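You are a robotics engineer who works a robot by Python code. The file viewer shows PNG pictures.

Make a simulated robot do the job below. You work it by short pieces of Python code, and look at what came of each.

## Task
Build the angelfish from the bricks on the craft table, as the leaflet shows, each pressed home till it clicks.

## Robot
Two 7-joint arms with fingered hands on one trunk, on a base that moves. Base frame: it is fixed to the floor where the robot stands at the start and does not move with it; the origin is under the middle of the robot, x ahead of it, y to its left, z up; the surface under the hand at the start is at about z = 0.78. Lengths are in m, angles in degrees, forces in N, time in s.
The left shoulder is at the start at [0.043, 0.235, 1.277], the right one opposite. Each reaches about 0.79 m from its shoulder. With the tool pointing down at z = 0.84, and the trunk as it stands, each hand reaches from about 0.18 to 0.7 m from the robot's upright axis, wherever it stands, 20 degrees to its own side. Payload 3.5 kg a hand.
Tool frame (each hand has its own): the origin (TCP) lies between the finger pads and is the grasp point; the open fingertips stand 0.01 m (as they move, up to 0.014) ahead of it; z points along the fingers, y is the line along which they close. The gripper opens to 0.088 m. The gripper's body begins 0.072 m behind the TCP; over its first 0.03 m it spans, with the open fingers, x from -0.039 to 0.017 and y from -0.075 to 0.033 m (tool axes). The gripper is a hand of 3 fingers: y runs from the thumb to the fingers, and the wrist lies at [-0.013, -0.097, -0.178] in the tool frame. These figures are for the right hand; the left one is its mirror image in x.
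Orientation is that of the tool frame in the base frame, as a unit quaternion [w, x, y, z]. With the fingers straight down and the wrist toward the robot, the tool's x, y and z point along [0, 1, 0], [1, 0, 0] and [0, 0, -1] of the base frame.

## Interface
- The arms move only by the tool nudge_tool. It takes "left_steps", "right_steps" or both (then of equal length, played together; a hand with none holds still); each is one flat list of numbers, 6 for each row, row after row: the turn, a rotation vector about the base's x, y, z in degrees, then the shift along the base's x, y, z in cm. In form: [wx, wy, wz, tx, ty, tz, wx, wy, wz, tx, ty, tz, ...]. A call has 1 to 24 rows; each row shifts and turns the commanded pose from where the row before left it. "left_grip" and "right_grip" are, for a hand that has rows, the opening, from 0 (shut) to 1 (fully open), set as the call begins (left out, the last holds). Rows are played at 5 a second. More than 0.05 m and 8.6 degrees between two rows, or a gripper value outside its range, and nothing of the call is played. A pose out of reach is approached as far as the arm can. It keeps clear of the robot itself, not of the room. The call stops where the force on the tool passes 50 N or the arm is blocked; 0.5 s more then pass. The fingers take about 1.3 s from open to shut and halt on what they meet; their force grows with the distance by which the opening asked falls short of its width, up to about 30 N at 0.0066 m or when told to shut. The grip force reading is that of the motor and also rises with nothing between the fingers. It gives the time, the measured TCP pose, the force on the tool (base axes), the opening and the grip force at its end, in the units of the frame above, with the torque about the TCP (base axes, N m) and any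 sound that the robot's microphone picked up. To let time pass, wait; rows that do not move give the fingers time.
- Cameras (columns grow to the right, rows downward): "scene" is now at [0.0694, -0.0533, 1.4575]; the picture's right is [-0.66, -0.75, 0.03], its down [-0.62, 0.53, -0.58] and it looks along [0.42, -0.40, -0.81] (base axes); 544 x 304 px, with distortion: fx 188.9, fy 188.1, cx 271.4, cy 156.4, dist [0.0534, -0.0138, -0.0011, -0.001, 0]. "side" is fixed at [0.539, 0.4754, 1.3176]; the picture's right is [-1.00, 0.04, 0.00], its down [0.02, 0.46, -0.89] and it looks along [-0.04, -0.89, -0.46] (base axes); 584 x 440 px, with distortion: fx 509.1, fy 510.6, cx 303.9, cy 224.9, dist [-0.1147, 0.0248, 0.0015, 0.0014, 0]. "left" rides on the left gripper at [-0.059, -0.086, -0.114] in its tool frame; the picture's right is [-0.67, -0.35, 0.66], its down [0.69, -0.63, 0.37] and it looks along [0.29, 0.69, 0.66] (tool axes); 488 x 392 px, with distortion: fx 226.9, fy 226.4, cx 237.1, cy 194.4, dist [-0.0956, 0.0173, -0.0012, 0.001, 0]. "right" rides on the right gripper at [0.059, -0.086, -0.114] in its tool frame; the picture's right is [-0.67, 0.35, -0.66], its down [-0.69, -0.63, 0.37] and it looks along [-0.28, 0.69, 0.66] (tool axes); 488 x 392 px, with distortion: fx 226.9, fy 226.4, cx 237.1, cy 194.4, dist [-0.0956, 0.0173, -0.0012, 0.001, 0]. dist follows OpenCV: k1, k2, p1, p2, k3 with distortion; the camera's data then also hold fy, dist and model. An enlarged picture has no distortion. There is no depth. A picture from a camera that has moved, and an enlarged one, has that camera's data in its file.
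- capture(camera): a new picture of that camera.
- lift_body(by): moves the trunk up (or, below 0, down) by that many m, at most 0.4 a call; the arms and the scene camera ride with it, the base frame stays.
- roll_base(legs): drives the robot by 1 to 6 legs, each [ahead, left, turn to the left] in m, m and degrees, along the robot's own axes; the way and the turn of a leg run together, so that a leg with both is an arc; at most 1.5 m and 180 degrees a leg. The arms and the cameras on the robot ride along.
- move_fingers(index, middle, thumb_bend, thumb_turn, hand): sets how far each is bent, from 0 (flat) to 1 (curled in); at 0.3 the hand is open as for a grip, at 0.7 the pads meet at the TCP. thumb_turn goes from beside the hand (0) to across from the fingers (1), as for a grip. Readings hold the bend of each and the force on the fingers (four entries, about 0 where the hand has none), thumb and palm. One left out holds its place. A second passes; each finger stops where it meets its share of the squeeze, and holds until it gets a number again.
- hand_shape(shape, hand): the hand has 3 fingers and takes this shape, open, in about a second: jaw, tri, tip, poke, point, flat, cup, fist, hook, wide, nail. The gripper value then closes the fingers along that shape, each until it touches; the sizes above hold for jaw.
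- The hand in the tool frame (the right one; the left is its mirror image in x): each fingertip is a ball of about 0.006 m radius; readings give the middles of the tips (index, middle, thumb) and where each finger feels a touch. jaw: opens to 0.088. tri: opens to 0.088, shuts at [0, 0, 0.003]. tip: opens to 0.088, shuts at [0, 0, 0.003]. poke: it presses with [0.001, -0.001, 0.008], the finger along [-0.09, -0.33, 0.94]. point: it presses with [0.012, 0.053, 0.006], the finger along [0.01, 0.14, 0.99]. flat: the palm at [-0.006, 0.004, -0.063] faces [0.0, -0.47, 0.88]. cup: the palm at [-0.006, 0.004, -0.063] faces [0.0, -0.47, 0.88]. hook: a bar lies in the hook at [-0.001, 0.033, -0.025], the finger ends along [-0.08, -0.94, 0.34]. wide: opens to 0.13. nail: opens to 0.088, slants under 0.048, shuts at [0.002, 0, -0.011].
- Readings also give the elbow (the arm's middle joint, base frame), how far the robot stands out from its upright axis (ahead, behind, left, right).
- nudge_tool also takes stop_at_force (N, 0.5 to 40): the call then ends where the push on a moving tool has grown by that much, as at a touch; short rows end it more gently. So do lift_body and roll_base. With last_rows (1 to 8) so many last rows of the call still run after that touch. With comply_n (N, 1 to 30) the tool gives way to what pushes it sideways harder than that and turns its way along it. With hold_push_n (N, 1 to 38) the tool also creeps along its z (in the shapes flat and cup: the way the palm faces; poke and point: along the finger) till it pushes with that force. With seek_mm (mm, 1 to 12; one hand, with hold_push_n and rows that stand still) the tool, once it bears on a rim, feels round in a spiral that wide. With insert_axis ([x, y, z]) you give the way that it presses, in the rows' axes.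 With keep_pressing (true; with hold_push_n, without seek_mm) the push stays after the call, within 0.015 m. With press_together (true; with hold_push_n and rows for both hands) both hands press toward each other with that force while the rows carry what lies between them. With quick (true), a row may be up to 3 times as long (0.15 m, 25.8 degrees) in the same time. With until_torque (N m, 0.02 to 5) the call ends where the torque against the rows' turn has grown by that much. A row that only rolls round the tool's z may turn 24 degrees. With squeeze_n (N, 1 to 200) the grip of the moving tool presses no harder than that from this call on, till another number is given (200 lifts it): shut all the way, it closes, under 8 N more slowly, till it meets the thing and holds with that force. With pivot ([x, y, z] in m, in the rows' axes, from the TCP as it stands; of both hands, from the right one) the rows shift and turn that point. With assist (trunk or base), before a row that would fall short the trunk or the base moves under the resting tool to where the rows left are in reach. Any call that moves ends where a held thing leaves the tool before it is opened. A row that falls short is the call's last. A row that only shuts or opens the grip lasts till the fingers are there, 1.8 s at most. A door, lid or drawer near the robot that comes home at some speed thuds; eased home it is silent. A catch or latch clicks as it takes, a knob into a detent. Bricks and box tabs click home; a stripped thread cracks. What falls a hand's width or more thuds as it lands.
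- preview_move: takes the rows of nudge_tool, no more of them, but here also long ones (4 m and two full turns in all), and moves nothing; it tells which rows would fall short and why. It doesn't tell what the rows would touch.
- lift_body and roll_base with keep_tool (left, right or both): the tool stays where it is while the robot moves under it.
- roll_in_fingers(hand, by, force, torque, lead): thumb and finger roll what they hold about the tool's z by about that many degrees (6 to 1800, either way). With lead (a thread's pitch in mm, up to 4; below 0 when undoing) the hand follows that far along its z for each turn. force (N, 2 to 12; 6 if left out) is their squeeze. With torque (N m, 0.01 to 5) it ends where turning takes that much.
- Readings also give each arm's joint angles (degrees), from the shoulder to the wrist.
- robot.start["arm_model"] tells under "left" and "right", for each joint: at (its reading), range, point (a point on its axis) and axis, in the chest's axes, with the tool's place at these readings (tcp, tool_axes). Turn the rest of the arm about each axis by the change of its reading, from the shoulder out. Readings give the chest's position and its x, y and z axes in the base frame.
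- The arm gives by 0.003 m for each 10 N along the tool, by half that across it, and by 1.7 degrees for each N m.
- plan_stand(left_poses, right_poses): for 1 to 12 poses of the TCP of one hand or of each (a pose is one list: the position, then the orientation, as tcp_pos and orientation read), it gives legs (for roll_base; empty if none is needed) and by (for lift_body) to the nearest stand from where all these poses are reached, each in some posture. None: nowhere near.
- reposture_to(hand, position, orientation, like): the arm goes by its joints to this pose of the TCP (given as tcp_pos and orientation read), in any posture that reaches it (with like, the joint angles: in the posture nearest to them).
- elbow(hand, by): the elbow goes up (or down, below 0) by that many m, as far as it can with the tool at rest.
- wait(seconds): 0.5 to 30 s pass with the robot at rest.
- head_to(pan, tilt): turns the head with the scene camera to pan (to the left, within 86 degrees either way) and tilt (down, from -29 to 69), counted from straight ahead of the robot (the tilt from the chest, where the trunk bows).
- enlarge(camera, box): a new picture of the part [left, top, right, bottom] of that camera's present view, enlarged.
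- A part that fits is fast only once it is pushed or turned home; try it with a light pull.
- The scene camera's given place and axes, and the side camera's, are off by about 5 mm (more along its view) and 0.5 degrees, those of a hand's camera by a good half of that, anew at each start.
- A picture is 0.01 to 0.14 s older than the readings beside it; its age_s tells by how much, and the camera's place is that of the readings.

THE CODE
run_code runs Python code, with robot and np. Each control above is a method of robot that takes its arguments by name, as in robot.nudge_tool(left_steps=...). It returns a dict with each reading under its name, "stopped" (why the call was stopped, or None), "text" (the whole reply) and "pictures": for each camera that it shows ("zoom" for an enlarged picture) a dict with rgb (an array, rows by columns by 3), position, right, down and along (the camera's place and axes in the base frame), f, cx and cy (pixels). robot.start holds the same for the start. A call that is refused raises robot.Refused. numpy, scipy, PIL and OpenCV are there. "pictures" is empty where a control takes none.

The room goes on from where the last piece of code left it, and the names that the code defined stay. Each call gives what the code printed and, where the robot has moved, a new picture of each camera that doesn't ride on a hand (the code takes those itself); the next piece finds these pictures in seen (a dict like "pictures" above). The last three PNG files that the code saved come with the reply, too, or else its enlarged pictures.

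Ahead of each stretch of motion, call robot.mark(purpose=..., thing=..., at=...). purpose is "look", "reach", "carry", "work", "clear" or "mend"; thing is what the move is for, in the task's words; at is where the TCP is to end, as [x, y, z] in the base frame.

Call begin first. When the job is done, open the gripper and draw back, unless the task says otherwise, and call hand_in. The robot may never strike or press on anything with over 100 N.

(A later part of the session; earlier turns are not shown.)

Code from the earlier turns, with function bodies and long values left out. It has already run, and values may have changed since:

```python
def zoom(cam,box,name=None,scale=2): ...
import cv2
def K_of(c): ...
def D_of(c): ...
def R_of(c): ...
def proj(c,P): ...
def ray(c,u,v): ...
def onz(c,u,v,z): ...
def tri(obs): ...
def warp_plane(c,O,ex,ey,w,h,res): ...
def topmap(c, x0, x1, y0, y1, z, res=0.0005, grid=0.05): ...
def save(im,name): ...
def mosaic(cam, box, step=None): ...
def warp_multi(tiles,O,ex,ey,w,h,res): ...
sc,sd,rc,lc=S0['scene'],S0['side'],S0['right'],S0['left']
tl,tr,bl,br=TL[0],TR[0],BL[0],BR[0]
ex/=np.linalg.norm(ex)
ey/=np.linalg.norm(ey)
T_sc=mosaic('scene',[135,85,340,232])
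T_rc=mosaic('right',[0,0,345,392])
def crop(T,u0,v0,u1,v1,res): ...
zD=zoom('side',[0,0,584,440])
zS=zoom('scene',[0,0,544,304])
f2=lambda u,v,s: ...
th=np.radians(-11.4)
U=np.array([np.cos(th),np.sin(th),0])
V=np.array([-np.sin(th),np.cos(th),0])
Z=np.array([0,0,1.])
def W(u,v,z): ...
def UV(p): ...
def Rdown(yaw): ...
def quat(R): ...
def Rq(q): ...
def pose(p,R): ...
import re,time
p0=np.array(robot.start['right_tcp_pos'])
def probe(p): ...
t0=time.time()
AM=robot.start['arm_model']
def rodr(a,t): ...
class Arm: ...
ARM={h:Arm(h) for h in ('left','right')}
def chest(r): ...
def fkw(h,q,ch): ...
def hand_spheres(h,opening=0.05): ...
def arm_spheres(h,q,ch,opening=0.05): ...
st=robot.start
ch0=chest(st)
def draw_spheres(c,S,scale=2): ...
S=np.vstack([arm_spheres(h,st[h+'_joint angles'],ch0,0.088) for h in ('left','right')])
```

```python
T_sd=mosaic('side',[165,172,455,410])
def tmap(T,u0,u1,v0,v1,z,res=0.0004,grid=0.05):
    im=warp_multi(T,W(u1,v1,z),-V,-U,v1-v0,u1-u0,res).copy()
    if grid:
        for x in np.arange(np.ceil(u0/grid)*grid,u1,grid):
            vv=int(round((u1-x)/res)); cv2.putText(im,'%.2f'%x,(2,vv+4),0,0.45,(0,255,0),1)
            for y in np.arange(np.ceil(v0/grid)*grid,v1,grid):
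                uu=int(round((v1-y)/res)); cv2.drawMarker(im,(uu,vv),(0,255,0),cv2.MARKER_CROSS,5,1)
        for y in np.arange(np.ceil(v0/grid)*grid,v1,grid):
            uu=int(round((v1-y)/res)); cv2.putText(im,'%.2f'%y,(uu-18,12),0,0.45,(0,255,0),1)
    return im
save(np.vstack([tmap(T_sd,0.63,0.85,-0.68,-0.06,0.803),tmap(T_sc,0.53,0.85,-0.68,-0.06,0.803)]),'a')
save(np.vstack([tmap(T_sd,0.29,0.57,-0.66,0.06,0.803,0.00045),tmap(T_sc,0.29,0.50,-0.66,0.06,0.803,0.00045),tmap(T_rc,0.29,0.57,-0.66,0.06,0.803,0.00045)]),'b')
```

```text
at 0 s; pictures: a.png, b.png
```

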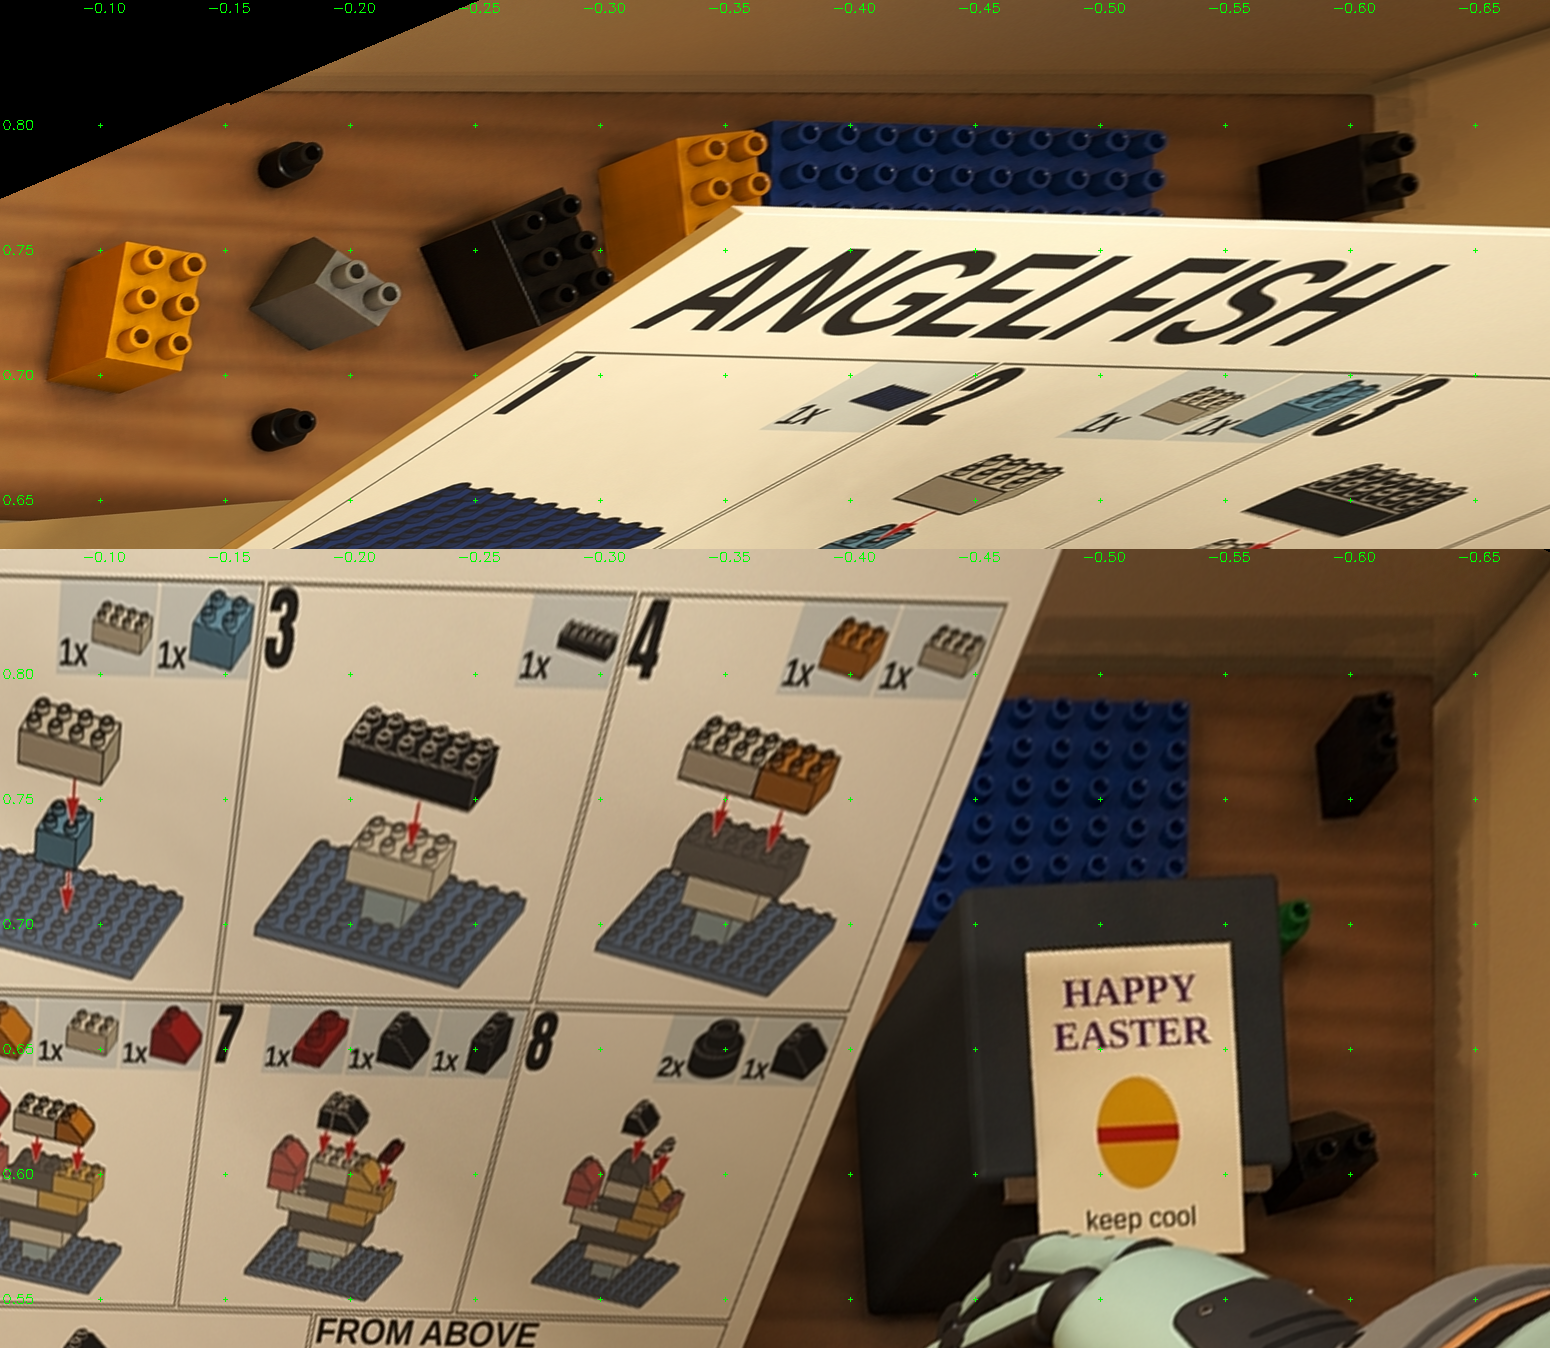

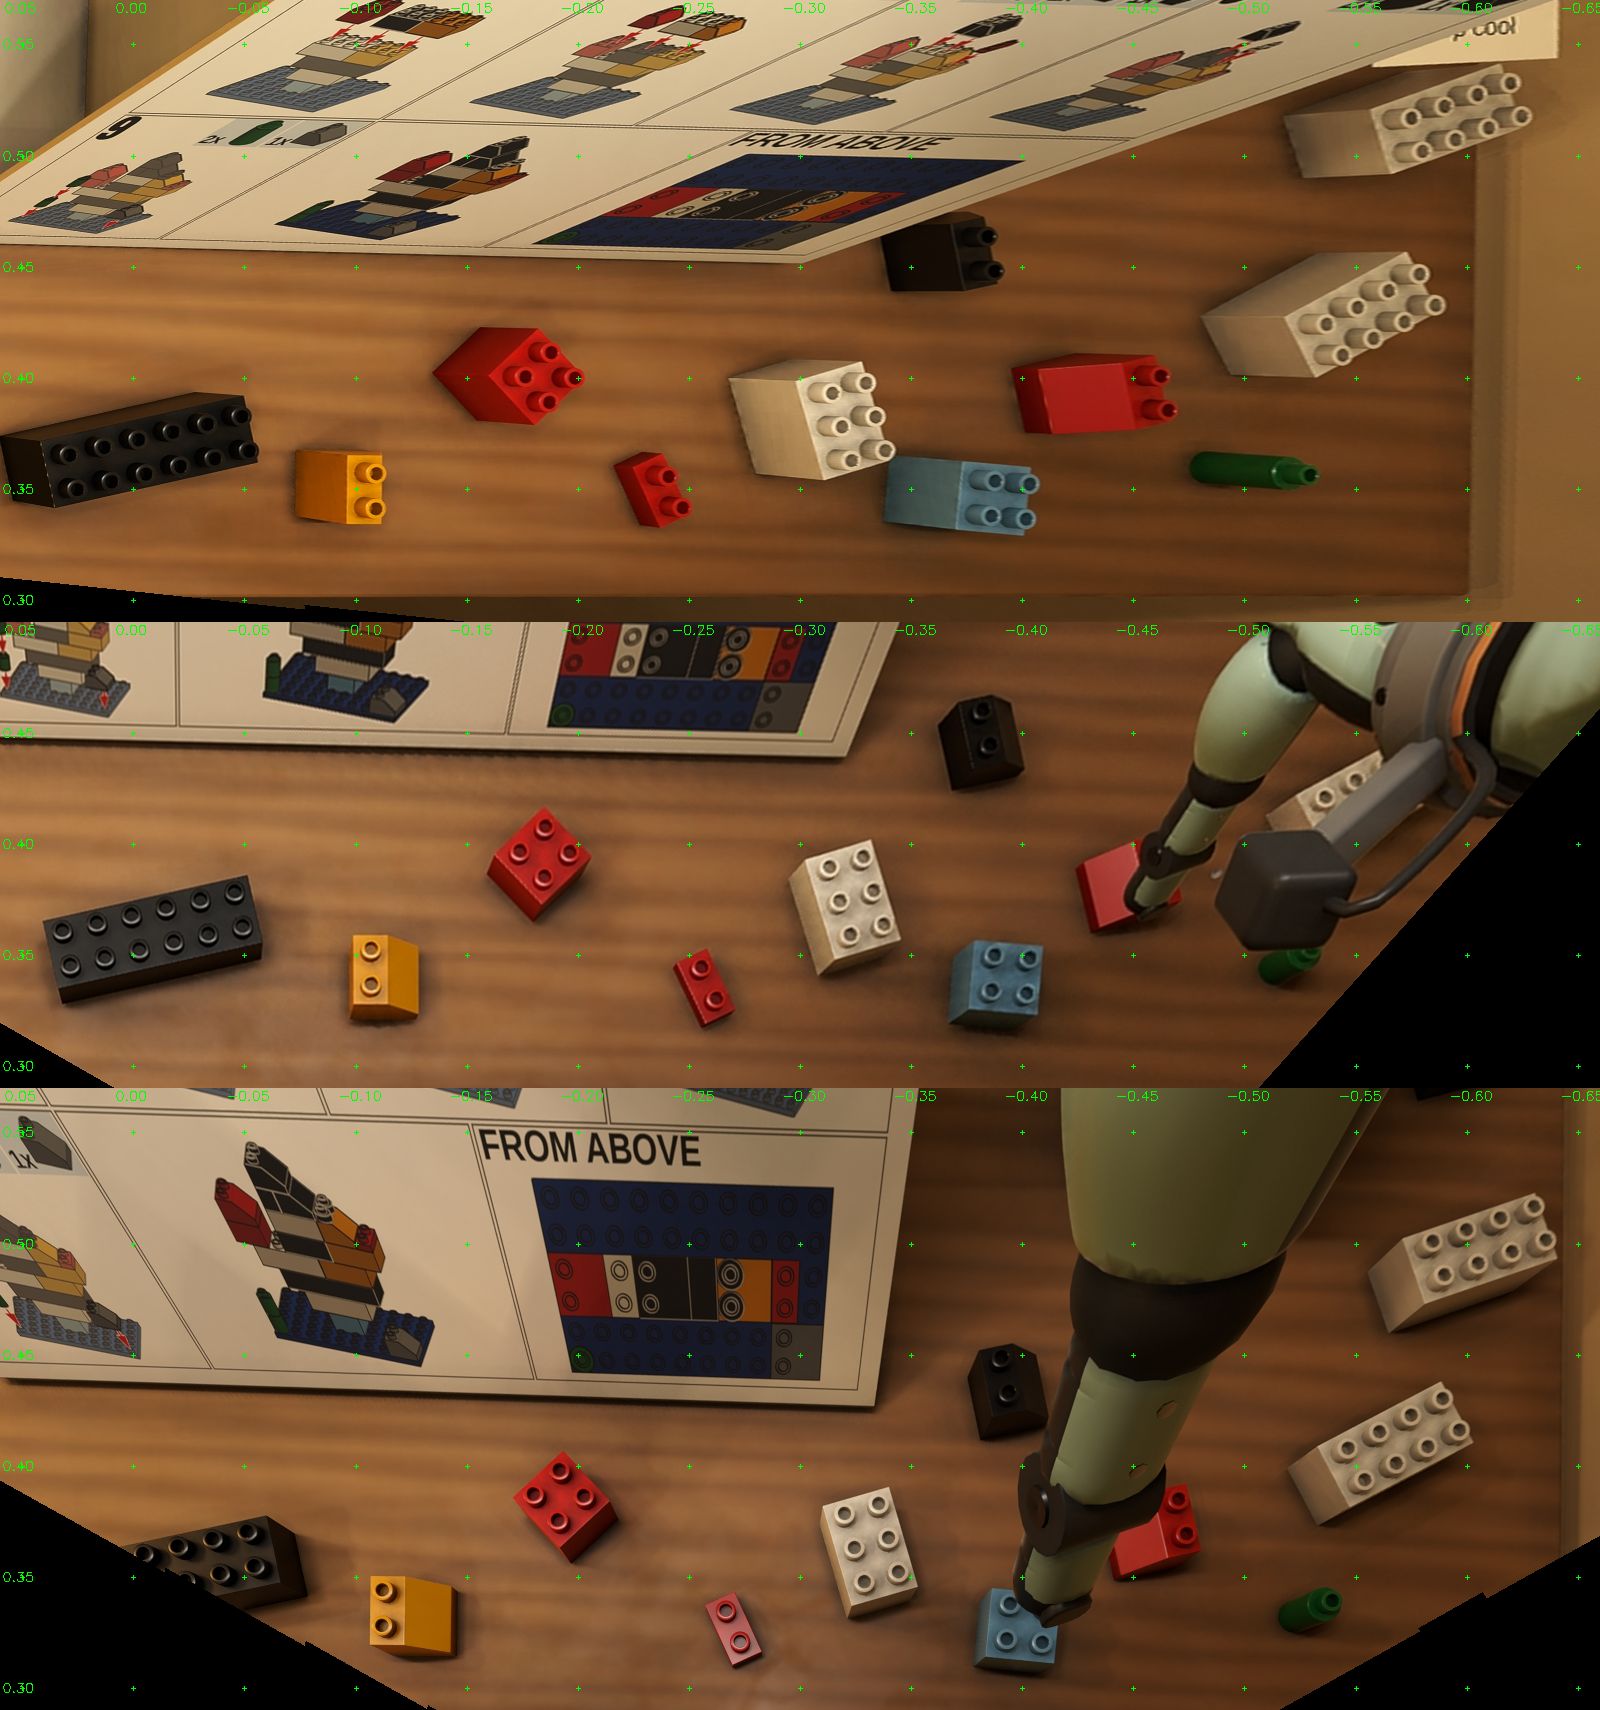

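```python
def vrodr(a,t):  # a (3,), t (N,)
    K=np.array([[0,-a[2],a[1]],[a[2],0,-a[0]],[-a[1],a[0],0]]);return np.eye(3)+np.sin(t)[:,None,None]*K+(1-np.cos(t))[:,None,None]*(K@K)
def pk1(a,p,q):
    p=p-(p@a)[...,None]*a;q=q-(q@a)[...,None]*a
    return np.arctan2(np.cross(p,q)@a,(p*q).sum(-1))
def pk2(a1,a2,p,q,sg):  # R(a1,t1)R(a2,t2)p=q
    d=a1@a2;al=(d*(p@a2)-q@a1)/(d*d-1);be=(d*(q@a1)-p@a2)/(d*d-1);n=np.cross(a1,a2)
    g2=((p*p).sum(-1)-al**2-be**2-2*al*be*d)/(n@n);ok=g2>=0
    c=al[:,None]*a1+be[:,None]*a2+sg*np.sqrt(np.abs(g2))[:,None]*n
    return pk1(a1,c,q),pk1(a2,p,c),ok
wrap=lambda a:(a+180)%360-180
def ik_all(h,p,R,ch,step=4,q1=None):
    a=ARM[h];c,Rc=ch;p=Rc.T@(p-c);R=Rc.T@R
    w=p+R@(a.R0.T@(a.P[5]-a.tcp))
    if q1 is None: q1=np.arange(a.rng[0,0]+1,a.rng[0,1],step)
    R1=vrodr(a.A[0],np.radians(q1-a.q0[0]))
    wl=np.einsum('nji,j->ni',R1,w-a.P[0])+a.P[0]-a.P[1]
    d=np.linalg.norm(wl,axis=1)
    if not hasattr(a,'tab'):
        qq=np.arange(2,144.1,0.25);ww=vrodr(a.A[3],np.radians(qq-a.q0[3]))@(a.P[5]-a.P[3])+a.P[3]-a.P[1];dd=np.linalg.norm(ww,axis=1);k=dd.argmax();a.tab=(dd[k:][::-1],qq[k:][::-1])
    ok0=(d>a.tab[0][0])&(d<a.tab[0][-1])
    if not ok0.any(): return np.zeros((0,7)),np.zeros((0,3,3))
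    q1=q1[ok0];R1=R1[ok0];wl=wl[ok0];d=d[ok0]
    q4=np.interp(d,*a.tab);R4=vrodr(a.A[3],np.radians(q4-a.q0[3]));w4=R4@(a.P[5]-a.P[3])+a.P[3]-a.P[1]
    Q=[];E=[]
    for s1 in (1,-1):
        t2,t3,ok1=pk2(a.A[1],a.A[2],w4,wl,s1)
        R13=R1@vrodr(a.A[1],t2)@vrodr(a.A[2],t3);R14=R13@R4
        sh=R1@(a.P[1]-a.P[0])+a.P[0];el=sh+R13@(a.P[3]-a.P[1])
        Rw=R14.transpose(0,2,1)@(R@a.R0.T)
        for s2 in (1,-1):
            t5,t6,ok2=pk2(a.A[4],a.A[5],np.tile(a.A[6],(len(q1),1)),Rw@a.A[6],s2)
            R7=(vrodr(a.A[4],t5)@vrodr(a.A[5],t6)).transpose(0,2,1)@Rw
            n=np.cross(a.A[6],[0,1.,0]);t7=pk1(a.A[6],np.tile(n,(len(q1),1)),R7@n)
            q=np.c_[q1,np.degrees(t2)+a.q0[1],np.degrees(t3)+a.q0[2],q4,np.degrees(t5)+a.q0[4],np.degrees(t6)+a.q0[5],np.degrees(t7)+a.q0[6]]
            q=wrap(q);ok=ok1&ok2&(q>a.rng[:,0]).all(1)&(q<a.rng[:,1]).all(1)
            Q.append(q[ok]);E.append(np.stack([sh,el,np.tile(w,(len(q1),1))],1)[ok]@Rc.T+c)
    return np.vstack(Q),np.vstack(E)
TB=np.stack([U,V,Z],1)
def sd_box(P,c,hs,R=None):
    Q=P-c
    if R is not None: Q=Q@R
    q=np.abs(Q)-hs;return np.linalg.norm(np.maximum(q,0),axis=-1)+np.minimum(q.max(-1),0)
Rl=np.stack([ex,ey,np.cross(ex,ey)],1);cl=(tl+tr+bl+br)/4
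def env_d(P,parts=False):
    Q=P@TB
    D=dict(back=0.838-Q[...,0],side=Q[...,1]+0.668,leaf=sd_box(P,cl,np.array([0.212,0.153,0.003]),Rl),
      wedge=sd_box(Q,np.array([0.585,-0.13,0.85]),np.array([0.055,0.125,0.07])),
      box=sd_box(Q,np.array([0.622,-0.479,0.815]),np.array([0.057,0.062,0.037])),
      card=sd_box(Q,np.array([0.59,-0.48,0.854]),np.array([0.06,0.04,0.003])))
    if parts: return D
    return np.min(list(D.values()),0)
def self_d(P,ch):
    Q=(P-ch[0])@ch[1]
    return np.minimum(np.minimum(sd_box(Q,np.array([0.02,0,-0.1]),np.array([0.09,0.10,0.15]))-0.04,sd_box(Q,np.array([0.02,0,-0.6]),np.array([0.13,0.12,0.30]))-0.03),np.linalg.norm(Q-[0.03,0,0.2],axis=-1)-0.11)
TF=np.linspace(0.1,0.85,7);TU=np.linspace(0.0,0.85,6)
def arm_clear(E,ch):
    sh,el,w=E[:,0],E[:,1],E[:,2]
    P=np.concatenate([w[:,None],el[:,None]*(1-TF)[:,None]+w[:,None]*TF[:,None],el[:,None],sh[:,None]*(1-TU)[:,None]+el[:,None]*TU[:,None]],1)
    r=np.r_[0.055,[0.042]*7,0.062,[0.06]*6]
    tab=sd_box(P@TB,np.array([0.563,0.3,0.75]),np.array([0.266,1.0,0.03]))
    return (np.minimum(env_d(P),tab)-r).min(1),(self_d(P[:,:9],ch)-r[:9]).min(1)
def hand_clear(h,p,R,op=0.05):
    H=hand_spheres(h,op);return (env_d(H[:,:3]@R.T+p)-H[:,3])
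def mk_chest(u,v,hd,dz=0):  # hd relative to the table
    Rz=rodr(Z,np.radians(hd)+th);return W(u,v,0)+Rz@np.array([-0.017,-0.004,1.2598+dz]),Rz@ch0[1]
def Rt(yaw,tx=0,ty=0):  # yaw in table frame; tilts about tool x, y
    return Rdown(yaw+np.degrees(th))@rodr([1,0,0],np.radians(tx))@rodr([0,1,0],np.radians(ty))
def margin(h,Q):
    r=ARM[h].rng;return np.minimum(Q-r[:,0],r[:,1]-Q).min(1)
Q,E=ik_all('right',np.array(st['right_tcp_pos']),Rq(st['right_orientation']),ch0,q1=np.array([-60.7]));print(Q,E[:,1])
Q,E=ik_all('left',np.array(st['left_tcp_pos']),Rq(st['left_orientation']),ch0,q1=np.array([87.3]));print(Q,E[:,1])
print(ARM['left'].tab[0][[0,-1]],ARM['left'].tab[1][[0,-1]])
G=dict(lblue=(0.338,-0.396,[-5,85,175,-95]),plate=(0.763,-0.474,[-1,179]),whiteA=(0.42,-0.57,[28,-152]),whiteB=(0.51,-0.605,[20,-160]),blk6=(0.363,-0.012,[13,-167]),
 orA=(0.726,-0.127,[80,-100]),orB=(0.774,-0.356,[95,-85]),blk3=(0.748,-0.287,[115,-65]),red4=(0.394,-0.188,[-48,42,132,-138]),orS=(0.338,-0.117,[0,180]),wh3=(0.373,-0.326,[106,-74]),redS=(0.385,-0.458,[10,-170]),
 redP=(0.338,-0.268,[22,-158]),blkSA=(0.45,-0.395,[10,-170]),blk2=(0.783,-0.618,[3,93,-87,-177]),blkSB=(0.615,-0.595,[-60,120]),rp1=(0.796,-0.203,list(range(-180,180,30))),rp2=(0.686,-0.2,list(range(-180,180,30))),
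 grey=(0.741,-0.214,[55,-125]),grA=(0.347,-0.535,list(range(-180,180,45))),grB=(0.705,-0.58,list(range(-180,180,30))))
TILTS=[(0,0),(0,10),(0,-10),(0,20),(0,-20),(10,0),(-10,0)]
def best(h,name,ch,tilts=TILTS,z=0.795):
    u,v,ys=G[name];p=W(u,v,z);b=(-1,)
    for y in ys:
        for tx,ty in tilts:
            R=Rt(y,tx,ty);hc=hand_clear(h,p,R);hc=min(hc[:9].min()+0.02,hc[9:].min()+0.005)
            pen=0.0004*(abs(ty)+2*abs(tx))
            if min(hc,0.04)-pen<=b[0]: continue
            Q,E=ik_all(h,p,R,ch,step=5)
            if not len(Q): continue
            c,s=arm_clear(E,ch);sc_=np.minimum(np.minimum(np.minimum(c,s+0.03),min(hc,0.04)),np.minimum(margin(h,Q),Q[:,3]-10)*0.004)-pen
            k=sc_.argmax()
            if sc_[k]>b[0]: b=(round(sc_[k],3),y,tx,ty,round(c[k],3),round(hc,3),Q[k].round(0))
    return b
t0=time.time()
for h,stand in [('left',(0.085,-0.2,-65,0)),('right',(0.085,-0.3,70,0))]:
    ch=mk_chest(*stand);print(h,stand)
    for n in G: print('  ',n,best(h,n,ch))
print(time.time()-t0)
```

```text
[[ -60.7      84.3384   33.014   143.1361   54.4505  -49.6021   66.2306]
 [ -60.7      84.3384   33.014   143.1361 -151.5829   49.6073 -139.7998]] [[-0.0716 -0.5289  1.2886]
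 [-0.0716 -0.5289  1.2886]]
[[  87.3      16.754   -50.7009   87.3825   93.4064 -131.3985  120.4131]] [[0.3439 0.2105 1.2614]]
[0.2367 0.5897] [144.    11.25]
left (0.085, -0.2, -65, 0)
   lblue (np.float64(0.04), -5, 0, 0, np.float64(0.04), np.float64(0.104), array([  45.,   31.,  -93.,  109.,   81., -141., -149.]))
   plate (np.float64(0.035), -1, 0, 0, np.float64(0.035), np.float64(0.035), array([ 60.,   4., 103.,  47., -73., -37.,  38.]))
   whiteA (np.float64(0.04), -152, 0, 0, np.float64(0.043), np.float64(0.053), array([ 35.,  24., -29.,  60.,  96., -82., -53.]))
   whiteB (np.float64(0.027), -160, 0, 10, np.float64(0.054), np.float64(0.031), array([ 50.,  23., -31.,  26., 110., -79., -89.]))
   blk6 (np.float64(0.04), 13, 0, 0, np.float64(0.108), np.float64(0.072), array([ -35.,   61.,  -70.,  129.,    7., -119., -161.]))
   orA (np.float64(0.026), 80, 0, 10, np.float64(0.039), np.float64(0.03), array([  55.,   76., -121.,   70.,  122.,  -69.,  163.]))
   orB (np.float64(0.025), -85, 0, 10, np.float64(0.036), np.float64(0.029), array([  45.,   73.,  -99.,   60., -151.,  -16., -117.]))
   blk3 (np.float64(0.012), -65, 0, -10, np.float64(0.019), np.float64(0.016), array([ 10.,  75., -49.,  65., 157., -24., -56.]))
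   red4 (np.float64(0.04), -48, 0, 0, np.float64(0.138), np.float64(0.042), array([-55.,  23., -15., 131.,  -7., -46.,  56.]))
   orS (np.float64(0.04), 180, 0, 0, np.float64(0.054), np.float64(0.068), array([-40.,  52., -18., 125.,  90., -80., -80.]))
   wh3 (np.float64(0.04), 106, 0, 0, np.float64(0.043), np.float64(0.066), array([ 55.,  47., -96., 101., 118., -90., -99.]))
   redS (np.float64(0.04), 10, 0, 0, np.float64(0.045), np.float64(0.111), array([  35.,   26.,  -67.,   94.,   77., -147., -159.]))
   redP (np.float64(0.04), -158, 0, 0, np.float64(0.055), np.float64(0.076), array([ -25.,   18.,   -6.,  120.,   86., -108.,  -52.]))
   blkSA (np.float64(0.039), 10, 0, 0, np.float64(0.108), np.float64(0.039), array([   0.,   11.,  -25.,  105.,   19., -130.,  142.]))
   blk2 (-1,)
   blkSB (np.float64(0.019), -60, 10, 0, np.float64(0.033), np.float64(0.027), array([ 60.,  41., -89.,  47.,  83., -37.,  48.]))
   rp1 (np.float64(0.027), -90, 0, 20, np.float64(0.035), np.float64(0.035), array([  20.,   84.,  -83.,   66., -123.,  -27., -158.]))
   rp2 (np.float64(0.027), 90, 0, 20, np.float64(0.035), np.float64(0.035), array([  60.,   65., -126.,   58.,  150.,  -83.,  161.]))
   grey (np.float64(0.021), 55, 0, 20, np.float64(0.029), np.float64(0.052), array([  65.,   60., -135.,   57.,  129.,  -71.,  140.]))
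   grA (np.float64(0.04), -180, 0, 0, np.float64(0.065), np.float64(0.083), array([  30.,    9.,  -15.,   65.,   91., -113.,  -59.]))
   grB (np.float64(0.018), -30, 0, 10, np.float64(0.052), np.float64(0.022), array([ 55.,  27., -58.,  21.,  44., -51.,  73.]))
right (0.085, -0.3, 70, 0)
   lblue (np.float64(0.04), 85, 0, 0, np.float64(0.053), np.float64(0.113), array([-30.,  73., -76., 127., -53., -61., 122.]))
   plate (np.float64(0.035), -1, 0, 0, np.float64(0.057), np.float64(0.035), array([-30.,  24.,  47.,  86.,  41., -56.,  39.]))
   whiteA (np.float64(0.04), -152, 0, 0, np.float64(0.065), np.float64(0.055), array([  25.,   -3.,  135.,  113.,  -12., -117.,  127.]))
   whiteB (np.float64(0.024), -160, 0, 10, np.float64(0.056), np.float64(0.028), array([  10.,    2.,  113.,   98.,    4., -134.,  164.]))
   blk6 (np.float64(0.04), 13, 0, 0, np.float64(0.092), np.float64(0.071), array([  10.,   11.,  -39.,   98.,   21., -127.,  139.]))
   orA (np.float64(0.013), -100, 10, 0, np.float64(0.021), np.float64(0.022), array([  60.,   56., -114.,   43.,  -83.,   81.,  -42.]))
   orB (np.float64(0.015), 95, 0, -10, np.float64(0.019), np.float64(0.031), array([-25.,  55.,  16.,  59., 129., -59., -83.]))
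   blk3 (np.float64(0.034), -65, 0, -10, np.float64(0.038), np.float64(0.038), array([  55.,   73., -118.,   67.,  115.,  -70.,  159.]))
   red4 (np.float64(0.04), -48, 0, 0, np.float64(0.041), np.float64(0.045), array([  55.,   45., -105.,  114.,  100., -112., -113.]))
   orS (np.float64(0.04), 0, 0, 0, np.float64(0.047), np.float64(0.093), array([  50.,   33., -100.,  113.,   89., -138., -134.]))
   wh3 (np.float64(0.04), 106, 0, 0, np.float64(0.052), np.float64(0.077), array([-35.,  75., -48., 128., -37., -26.,  80.]))
   redS (np.float64(0.04), 10, 0, 0, np.float64(0.072), np.float64(0.11), array([ -20.,   65.,  -91.,  127.,    2., -121., -160.]))
   redP (np.float64(0.04), -158, 0, 0, np.float64(0.063), np.float64(0.051), array([ -20.,   35.,  -20.,  121.,   99., -118.,  -65.]))
   blkSA (np.float64(0.04), 10, 0, 0, np.float64(0.1), np.float64(0.044), array([   0.,   74.,  -97.,  131.,   13., -114., -161.]))
   blk2 (np.float64(0.012), 3, 0, -20, np.float64(0.03), np.float64(0.02), array([-35.,  31.,  48.,  70.,  35., -46.,  23.]))
   blkSB (np.float64(0.019), -60, 10, 0, np.float64(0.039), np.float64(0.027), array([-40.,   7.,  55., 102.,  40., -91.,  99.]))
   rp1 (np.float64(0.027), 90, 0, -20, np.float64(0.036), np.float64(0.035), array([  10.,   80.,  -59.,   67., -154.,  -12., -140.]))
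   rp2 (np.float64(0.024), 120, 0, 0, np.float64(0.027), np.float64(0.024), array([  0.,  73., -33.,  68., 149., -54., -85.]))
   grey (np.float64(0.019), 55, 0, 20, np.float64(0.038), np.float64(0.027), array([-10.,  71., -25.,  66., 153., -28., -45.]))
   grA (np.float64(0.04), -180, 0, 0, np.float64(0.042), np.float64(0.054), array([ -55.,  -10.,   39.,  117.,   98., -144., -111.]))
   grB (np.float64(0.024), -90, 0, -10, np.float64(0.036), np.float64(0.028), array([ -35.,   50.,   21.,   70.,   74., -109.,  155.]))
1.087249994277954
at 0 s; pictures: none, as the robot has not moved
```

```python
Rf=Rt(0,0,0)@rodr([1,0,0],np.radians(-60))
print(Rf[:,2])
for z in (1.2,1.45,1.7):
  for u in (0.85,0.95,1.05):
    for h,v in (('left',-0.2),('right',-0.2)):
        r=robot.plan_stand(**{h+'_poses':[pose(W(u,v,z),Rf)]}); print(z,u,h,r['text'].replace('\n',' '))
groups=dict(cor=['orA','orB','blk3','rp1','rp2','grey'],corner=['plate','blk2','blkSB','grB'],front=['lblue','whiteA','whiteB','blk6','red4','orS','wh3','redS','redP','blkSA','grA'])
for h,hds in (('left',(-30,-50,-70,-90)),('right',(0,30,50,70,90))):
    for hd in hds:
        for v in (-0.1,-0.2,-0.3):
            for dz in (0,-0.08):
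                u=0.10 if hd%90==0 else 0.075
                ch=mk_chest(u,v,hd,dz)
                print(h,hd,v,dz,{g:[int(1000*best(h,n,ch)[0]) if best(h,n,ch)[0]>-1 else None for n in groups[g]] for g in ('cor','corner')})
```

```text
[ 0.8489 -0.1712 -0.5   ]
1.2 0.85 left legs: [[0.075, -0.15, 0.0], [0.0, 0.0, -30.0]] by: -0.2
1.2 0.85 right legs: [[0.075, -0.075, 0.0]] by: -0.2
1.2 0.95 left legs: [[0.075, -0.3, 0.0], [0.0, 0.0, -30.0]] by: -0.2
1.2 0.95 right legs: [[0.15, 0.0, 0.0], [0.0, 0.0, 15.0]] by: -0.2
1.2 1.05 left legs: [[0.075, -0.3, 0.0], [0.0, 0.0, -60.0]] by: -0.2
1.2 1.05 right legs: [[0.15, 0.0, 0.0], [0.0, 0.0, 30.0]] by: -0.2
1.45 0.85 left legs: [[0.0, -0.15, 0.0], [0.0, 0.0, -60.0]] by: 0.1
1.45 0.85 right legs: [[0.0, 0.0, 60.0]] by: 0.1
1.45 0.95 left legs: [[0.0, -0.225, 0.0], [0.0, 0.0, -90.0]] by: 0.1
1.45 0.95 right legs: [[0.0, -0.15, 0.0], [0.0, 0.0, 60.0]] by: 0.1
1.45 1.05 left legs: None by: None
1.45 1.05 right legs: None by: None
1.7 0.85 left legs: [[0.0, -0.225, 0.0], [0.0, 0.0, -90.0]] by: 0.1
1.7 0.85 right legs: [[0.0, -0.15, 0.0], [0.0, 0.0, 60.0]] by: 0.1
1.7 0.95 left legs: None by: None
1.7 0.95 right legs: None by: None
1.7 1.05 left legs: None by: None
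1.7 1.05 right legs: None by: None
left -30 -0.1 0 {'cor': [-38, None, None, None, -32, None], 'corner': [None, None, None, None]}
left -30 -0.1 -0.08 {'cor': [-20, None, -35, -30, -23, -41], 'corner': [None, None, None, None]}
left -30 -0.2 0 {'cor': [-21, None, -37, -29, -18, -35], 'corner': [None, None, None, None]}
left -30 -0.2 -0.08 {'cor': [-8, None, -23, -9, -9, -30], 'corner': [None, None, None, None]}
left -30 -0.3 0 {'cor': [-12, None, -18, -14, -12, -19], 'corner': [None, None, -5, None]}
left -30 -0.3 -0.08 {'cor': [-10, -27, -4, -7, -3, -14], 'corner': [10, None, 17, None]}
left -50 -0.1 0 {'cor': [22, None, -5, 10, 13, -1], 'corner': [None, None, None, None]}
left -50 -0.1 -0.08 {'cor': [24, -23, 6, 14, 22, 12], 'corner': [None, None, None, None]}
left -50 -0.2 0 {'cor': [24, -3, 12, 17, 22, 13], 'corner': [None, None, -5, None]}
left -50 -0.2 -0.08 {'cor': [24, 15, 12, 17, 22, 18], 'corner': [10, None, 19, -3]}
left -50 -0.3 0 {'cor': [20, 22, 12, 18, 22, 9], 'corner': [35, None, 19, 18]}
left -50 -0.3 -0.08 {'cor': [21, 23, 12, 18, 22, 13], 'corner': [35, None, 19, 23]}
left -70 -0.1 0 {'cor': [26, 21, 12, 27, 22, 18], 'corner': [-41, None, -5, None]}
left -70 -0.1 -0.08 {'cor': [26, 25, 12, 27, 22, 18], 'corner': [10, None, 17, -3]}
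left -70 -0.2 0 {'cor': [26, 25, 12, 27, 27, 22], 'corner': [35, None, 19, 18]}
left -70 -0.2 -0.08 {'cor': [26, 25, 12, 27, 27, 25], 'corner': [35, 4, 19, 23]}
left -70 -0.3 0 {'cor': [26, 25, 12, 26, 27, 29], 'corner': [35, 6, 19, 25]}
left -70 -0.3 -0.08 {'cor': [26, 25, 12, 27, 27, 29], 'corner': [35, 11, 19, 26]}
left -90 -0.1 0 {'cor': [26, 25, 12, 27, 27, 32], 'corner': [35, None, 19, 18]}
left -90 -0.1 -0.08 {'cor': [26, 25, 12, 27, 27, 32], 'corner': [35, 4, 19, 23]}
left -90 -0.2 0 {'cor': [26, 25, 12, 27, 27, 33], 'corner': [35, 11, 19, 26]}
left -90 -0.2 -0.08 {'cor': [26, 25, 12, 27, 27, 32], 'corner': [35, 11, 19, 26]}
left -90 -0.3 0 {'cor': [26, 25, 12, 27, 27, 34], 'corner': [35, 11, 19, 26]}
left -90 -0.3 -0.08 {'cor': [26, 25, 12, 27, 27, 32], 'corner': [35, 11, 19, 26]}
right 0 -0.1 0 {'cor': [None, None, None, None, -33, None], 'corner': [None, None, 19, 2]}
right 0 -0.1 -0.08 {'cor': [-54, None, -32, None, -30, -32], 'corner': [35, None, 19, 20]}
right 0 -0.2 0 {'cor': [None, None, None, None, -38, None], 'corner': [None, None, 19, 20]}
right 0 -0.2 -0.08 {'cor': [None, None, None, None, -32, -46], 'corner': [35, None, 19, 20]}
right 0 -0.3 0 {'cor': [None, None, None, None, None, None], 'corner': [None, None, 19, 20]}
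right 0 -0.3 -0.08 {'cor': [None, None, None, None, -33, None], 'corner': [35, 12, 19, 20]}
right 30 -0.1 0 {'cor': [-12, -19, -10, -9, -6, -10], 'corner': [35, None, 19, 20]}
right 30 -0.1 -0.08 {'cor': [-8, 12, 13, -3, 2, -6], 'corner': [35, 12, 19, 24]}
right 30 -0.2 0 {'cor': [-33, -35, -21, -25, -14, -13], 'corner': [35, 12, 19, 24]}
right 30 -0.2 -0.08 {'cor': [-16, 15, 16, -4, 6, 3], 'corner': [35, 12, 19, 24]}
right 30 -0.3 0 {'cor': [None, 12, -39, None, -18, -9], 'corner': [35, 12, 19, 24]}
right 30 -0.3 -0.08 {'cor': [-35, 15, 16, -18, 16, 4], 'corner': [35, 12, 19, 24]}
right 50 -0.1 0 {'cor': [14, 12, 20, 18, 24, 5], 'corner': [35, None, 19, 24]}
right 50 -0.1 -0.08 {'cor': [14, 15, 19, 18, 24, 12], 'corner': [35, 12, 19, 24]}
right 50 -0.2 0 {'cor': [10, 15, 19, 20, 24, 13], 'corner': [35, 12, 19, 24]}
right 50 -0.2 -0.08 {'cor': [10, 15, 19, 23, 24, 19], 'corner': [35, 12, 19, 24]}
right 50 -0.3 0 {'cor': [-8, 15, 16, 17, 20, 19], 'corner': [35, 12, 19, 24]}
right 50 -0.3 -0.08 {'cor': [10, 15, 16, 23, 24, 19], 'corner': [35, 12, 19, 24]}
right 70 -0.1 0 {'cor': [18, 11, 34, 27, 27, 18], 'corner': [35, None, 19, 18]}
right 70 -0.1 -0.08 {'cor': [18, 12, 31, 27, 27, 19], 'corner': [35, 6, 19, 24]}
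right 70 -0.2 0 {'cor': [18, 15, 34, 27, 27, 19], 'corner': [35, 12, 19, 24]}
right 70 -0.2 -0.08 {'cor': [18, 15, 33, 27, 27, 19], 'corner': [35, 12, 19, 24]}
right 70 -0.3 0 {'cor': [10, 15, 29, 27, 24, 19], 'corner': [35, 12, 19, 24]}
right 70 -0.3 -0.08 {'cor': [14, 15, 31, 27, 24, 19], 'corner': [35, 12, 19, 24]}
right 90 -0.1 0 {'cor': [18, 11, 34, 27, 27, 19], 'corner': [20, None, 19, 6]}
right 90 -0.1 -0.08 {'cor': [18, 11, 34, 27, 27, 19], 'corner': [35, None, 19, 18]}
right 90 -0.2 0 {'cor': [18, 15, 34, 27, 27, 19], 'corner': [35, 6, 19, 24]}
right 90 -0.2 -0.08 {'cor': [18, 15, 34, 27, 27, 19], 'corner': [35, 12, 19, 24]}
right 90 -0.3 0 {'cor': [18, 15, 34, 27, 27, 19], 'corner': [35, 12, 19, 24]}
right 90 -0.3 -0.08 {'cor': [18, 15, 34, 27, 27, 19], 'corner': [35, 12, 19, 24]}
at 0 s; pictures: scene, side
```

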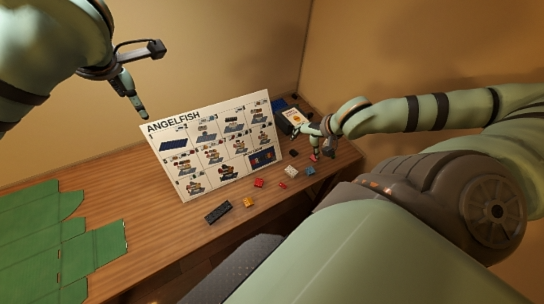

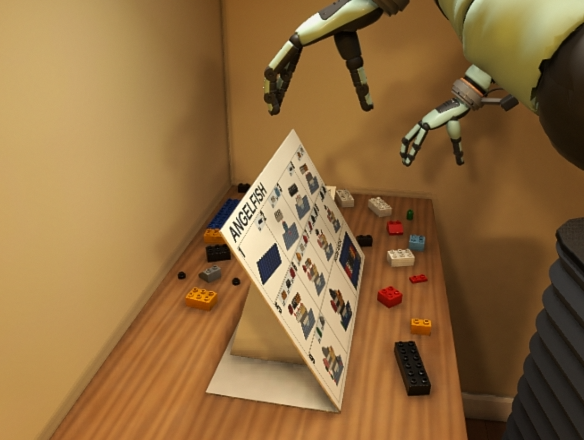

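```python
def ps(**k):
    r=robot.plan_stand(**k); L=r['legs']
    if L is None: return None
    x=y=a=0
    for l in L: x+=l[0];y+=l[1];a+=l[2]
    return (round(float(np.array([x,y,0])@U),3),round(float(np.array([x,y,0])@V),3),round(a+11.4),r['by'])
for z in (1.35,1.5):
  for v in (-0.3,0.1):
    for h in ('left','right'):
        print(z,v,h,[(u,ps(**{h+'_poses':[pose(W(u,v,z),Rf)]})) for u in (0.92,0.96,0.99,1.02,1.05)])
for z in (1.35,1.5):
    print('both',z,[(u,ps(left_poses=[pose(W(u,0.0,z),Rf)],right_poses=[pose(W(u,-0.4,z),Rf)])) for u in (0.7,0.75,0.78,0.81,0.84,0.87,0.9)])
```

```text
1.35 -0.3 left [(0.92, (0.088, -0.059, -79, -0.1)), (0.96, (0.103, -0.132, -79, -0.1)), (0.99, (0.103, -0.132, -79, -0.1)), (1.02, (0.103, -0.132, -79, -0.1)), (1.05, (0.103, -0.132, -79, -0.1))]
1.35 -0.3 right [(0.92, (0.03, -0.147, 71, 0.1)), (0.96, (0.059, -0.294, 71, 0.0)), (0.99, (0.059, -0.294, 71, 0.0)), (1.02, (0.133, -0.279, 71, -0.2)), (1.05, (0.133, -0.279, 71, -0.2))]
1.35 0.1 left [(0.92, (0.074, 0.015, -49, -0.1)), (0.96, (0.147, 0.03, -49, -0.2)), (0.99, (0.147, 0.03, -49, -0.2)), (1.02, (0.147, 0.03, -49, -0.2)), (1.05, (0.147, 0.03, -49, -0.2))]
1.35 0.1 right [(0.92, (0.059, 0.088, 71, 0.0)), (0.96, (0.059, 0.088, 71, 0.0)), (0.99, (0.059, 0.088, 71, 0.0)), (1.02, (0.059, 0.088, 71, 0.0)), (1.05, (0.132, 0.103, 71, -0.2))]
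1.5 -0.3 left [(0.92, (0.044, -0.221, -79, 0.1)), (0.96, (0.059, -0.294, -79, 0.1)), (0.99, (0.059, -0.294, -79, 0.1)), (1.02, (0.059, -0.294, -79, 0.1)), (1.05, None)]
1.5 -0.3 right [(0.92, (0.044, -0.221, 71, 0.1)), (0.96, (0.059, -0.294, 71, 0.1)), (0.99, (0.059, -0.294, 71, 0.1)), (1.02, (0.059, -0.294, 71, 0.1)), (1.05, None)]
1.5 0.1 left [(0.92, (0.059, 0.088, -79, 0.1)), (0.96, (0.059, 0.088, -79, 0.1)), (0.99, (0.059, 0.088, -79, 0.1)), (1.02, (0.059, 0.088, -79, 0.1)), (1.05, None)]
1.5 0.1 right [(0.92, (0.059, 0.088, 71, 0.1)), (0.96, (0.059, 0.088, 71, 0.1)), (0.99, (0.059, 0.088, 71, 0.1)), (1.02, (0.059, 0.088, 71, 0.1)), (1.05, None)]
both 1.35 [(0.7, (0.088, -0.059, 11, -0.1)), (0.75, (0.103, -0.132, 11, -0.1)), (0.78, (0.177, -0.117, -4, -0.2)), (0.81, (0.177, -0.117, -4, -0.2)), (0.84, (0.177, -0.117, -4, -0.2)), (0.87, (0.177, -0.117, -4, -0.2)), (0.9, (0.177, -0.117, -4, -0.2))]
both 1.5 [(0.7, (0.088, -0.059, -4, 0.1)), (0.75, (0.088, -0.059, -4, 0.1)), (0.78, (0.088, -0.059, -4, 0.1)), (0.81, None), (0.84, None), (0.87, None), (0.9, None)]
at 0 s; pictures: scene, side
```

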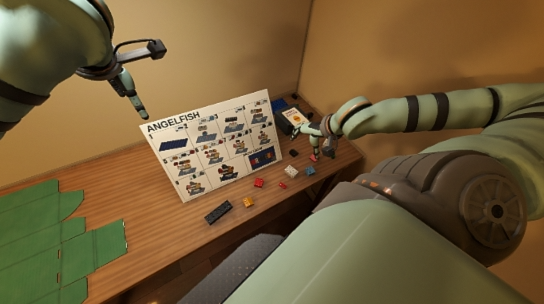

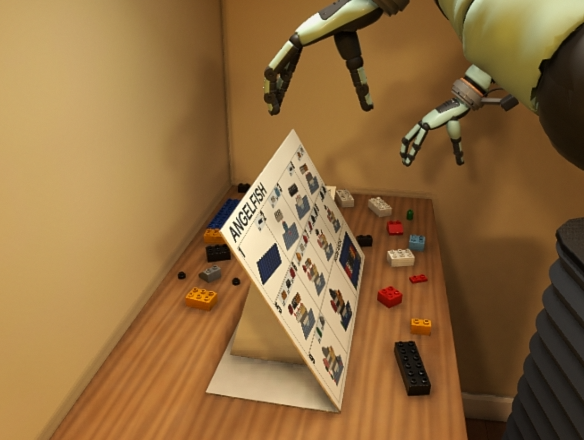

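```python
def zoom_at(cam,c,P,k=6):
    Wd,H={'scene':(544,304),'side':(584,440),'left':(488,392),'right':(488,392)}[cam]
    u,v=proj(c,P);w,h=Wd/k,H/k
    x=np.clip(u-w/2,0,Wd-w);y=np.clip(v-h/2,0,H-h)
    return zoom(cam,[x,y,x+w,y+h])
def up(im,s=2): return cv2.resize(im,None,fx=s,fy=s,interpolation=cv2.INTER_CUBIC)
a=zoom_at('right',rc,W(0.36,-0.33,0.795));b=zoom_at('right',rc,W(0.33,-0.125,0.795))
save(np.hstack([up(a['rgb'],1.6),up(b['rgb'],1.6)]),'a');print(a['f'],a['rgb'].shape)
a=zoom_at('side',sd,W(0.75,-0.19,0.79));b=zoom_at('side',sd,W(0.37,-0.40,0.79))
save(np.hstack([up(a['rgb'],1.4),up(b['rgb'],1.4)]),'b')
a=zoom_at('right',rc,rc['position']+0.13*ray(rc,185,305));b=zoom_at('right',rc,rc['position']+0.13*ray(rc,255,190))
def mark(c,P,col=(0,255,255),r=None):
    im=c['rgb'].copy()
    for p in P:
        uv=proj(c,p);d=(p-c['position'])@c['along'];cv2.circle(im,tuple(int(round(x)) for x in uv),int(0.006*c['f']/d),col,1)
    return im
tips=np.array(st['right_fingertips'])@Rq(st['right_orientation']).T+st['right_tcp_pos']
save(np.hstack([up(mark(a,tips),1.6),up(mark(b,tips),1.6)]),'c')
```

```text
1244.6 (392, 488, 3)
at 0 s; pictures: a.png, b.png, c.png
```

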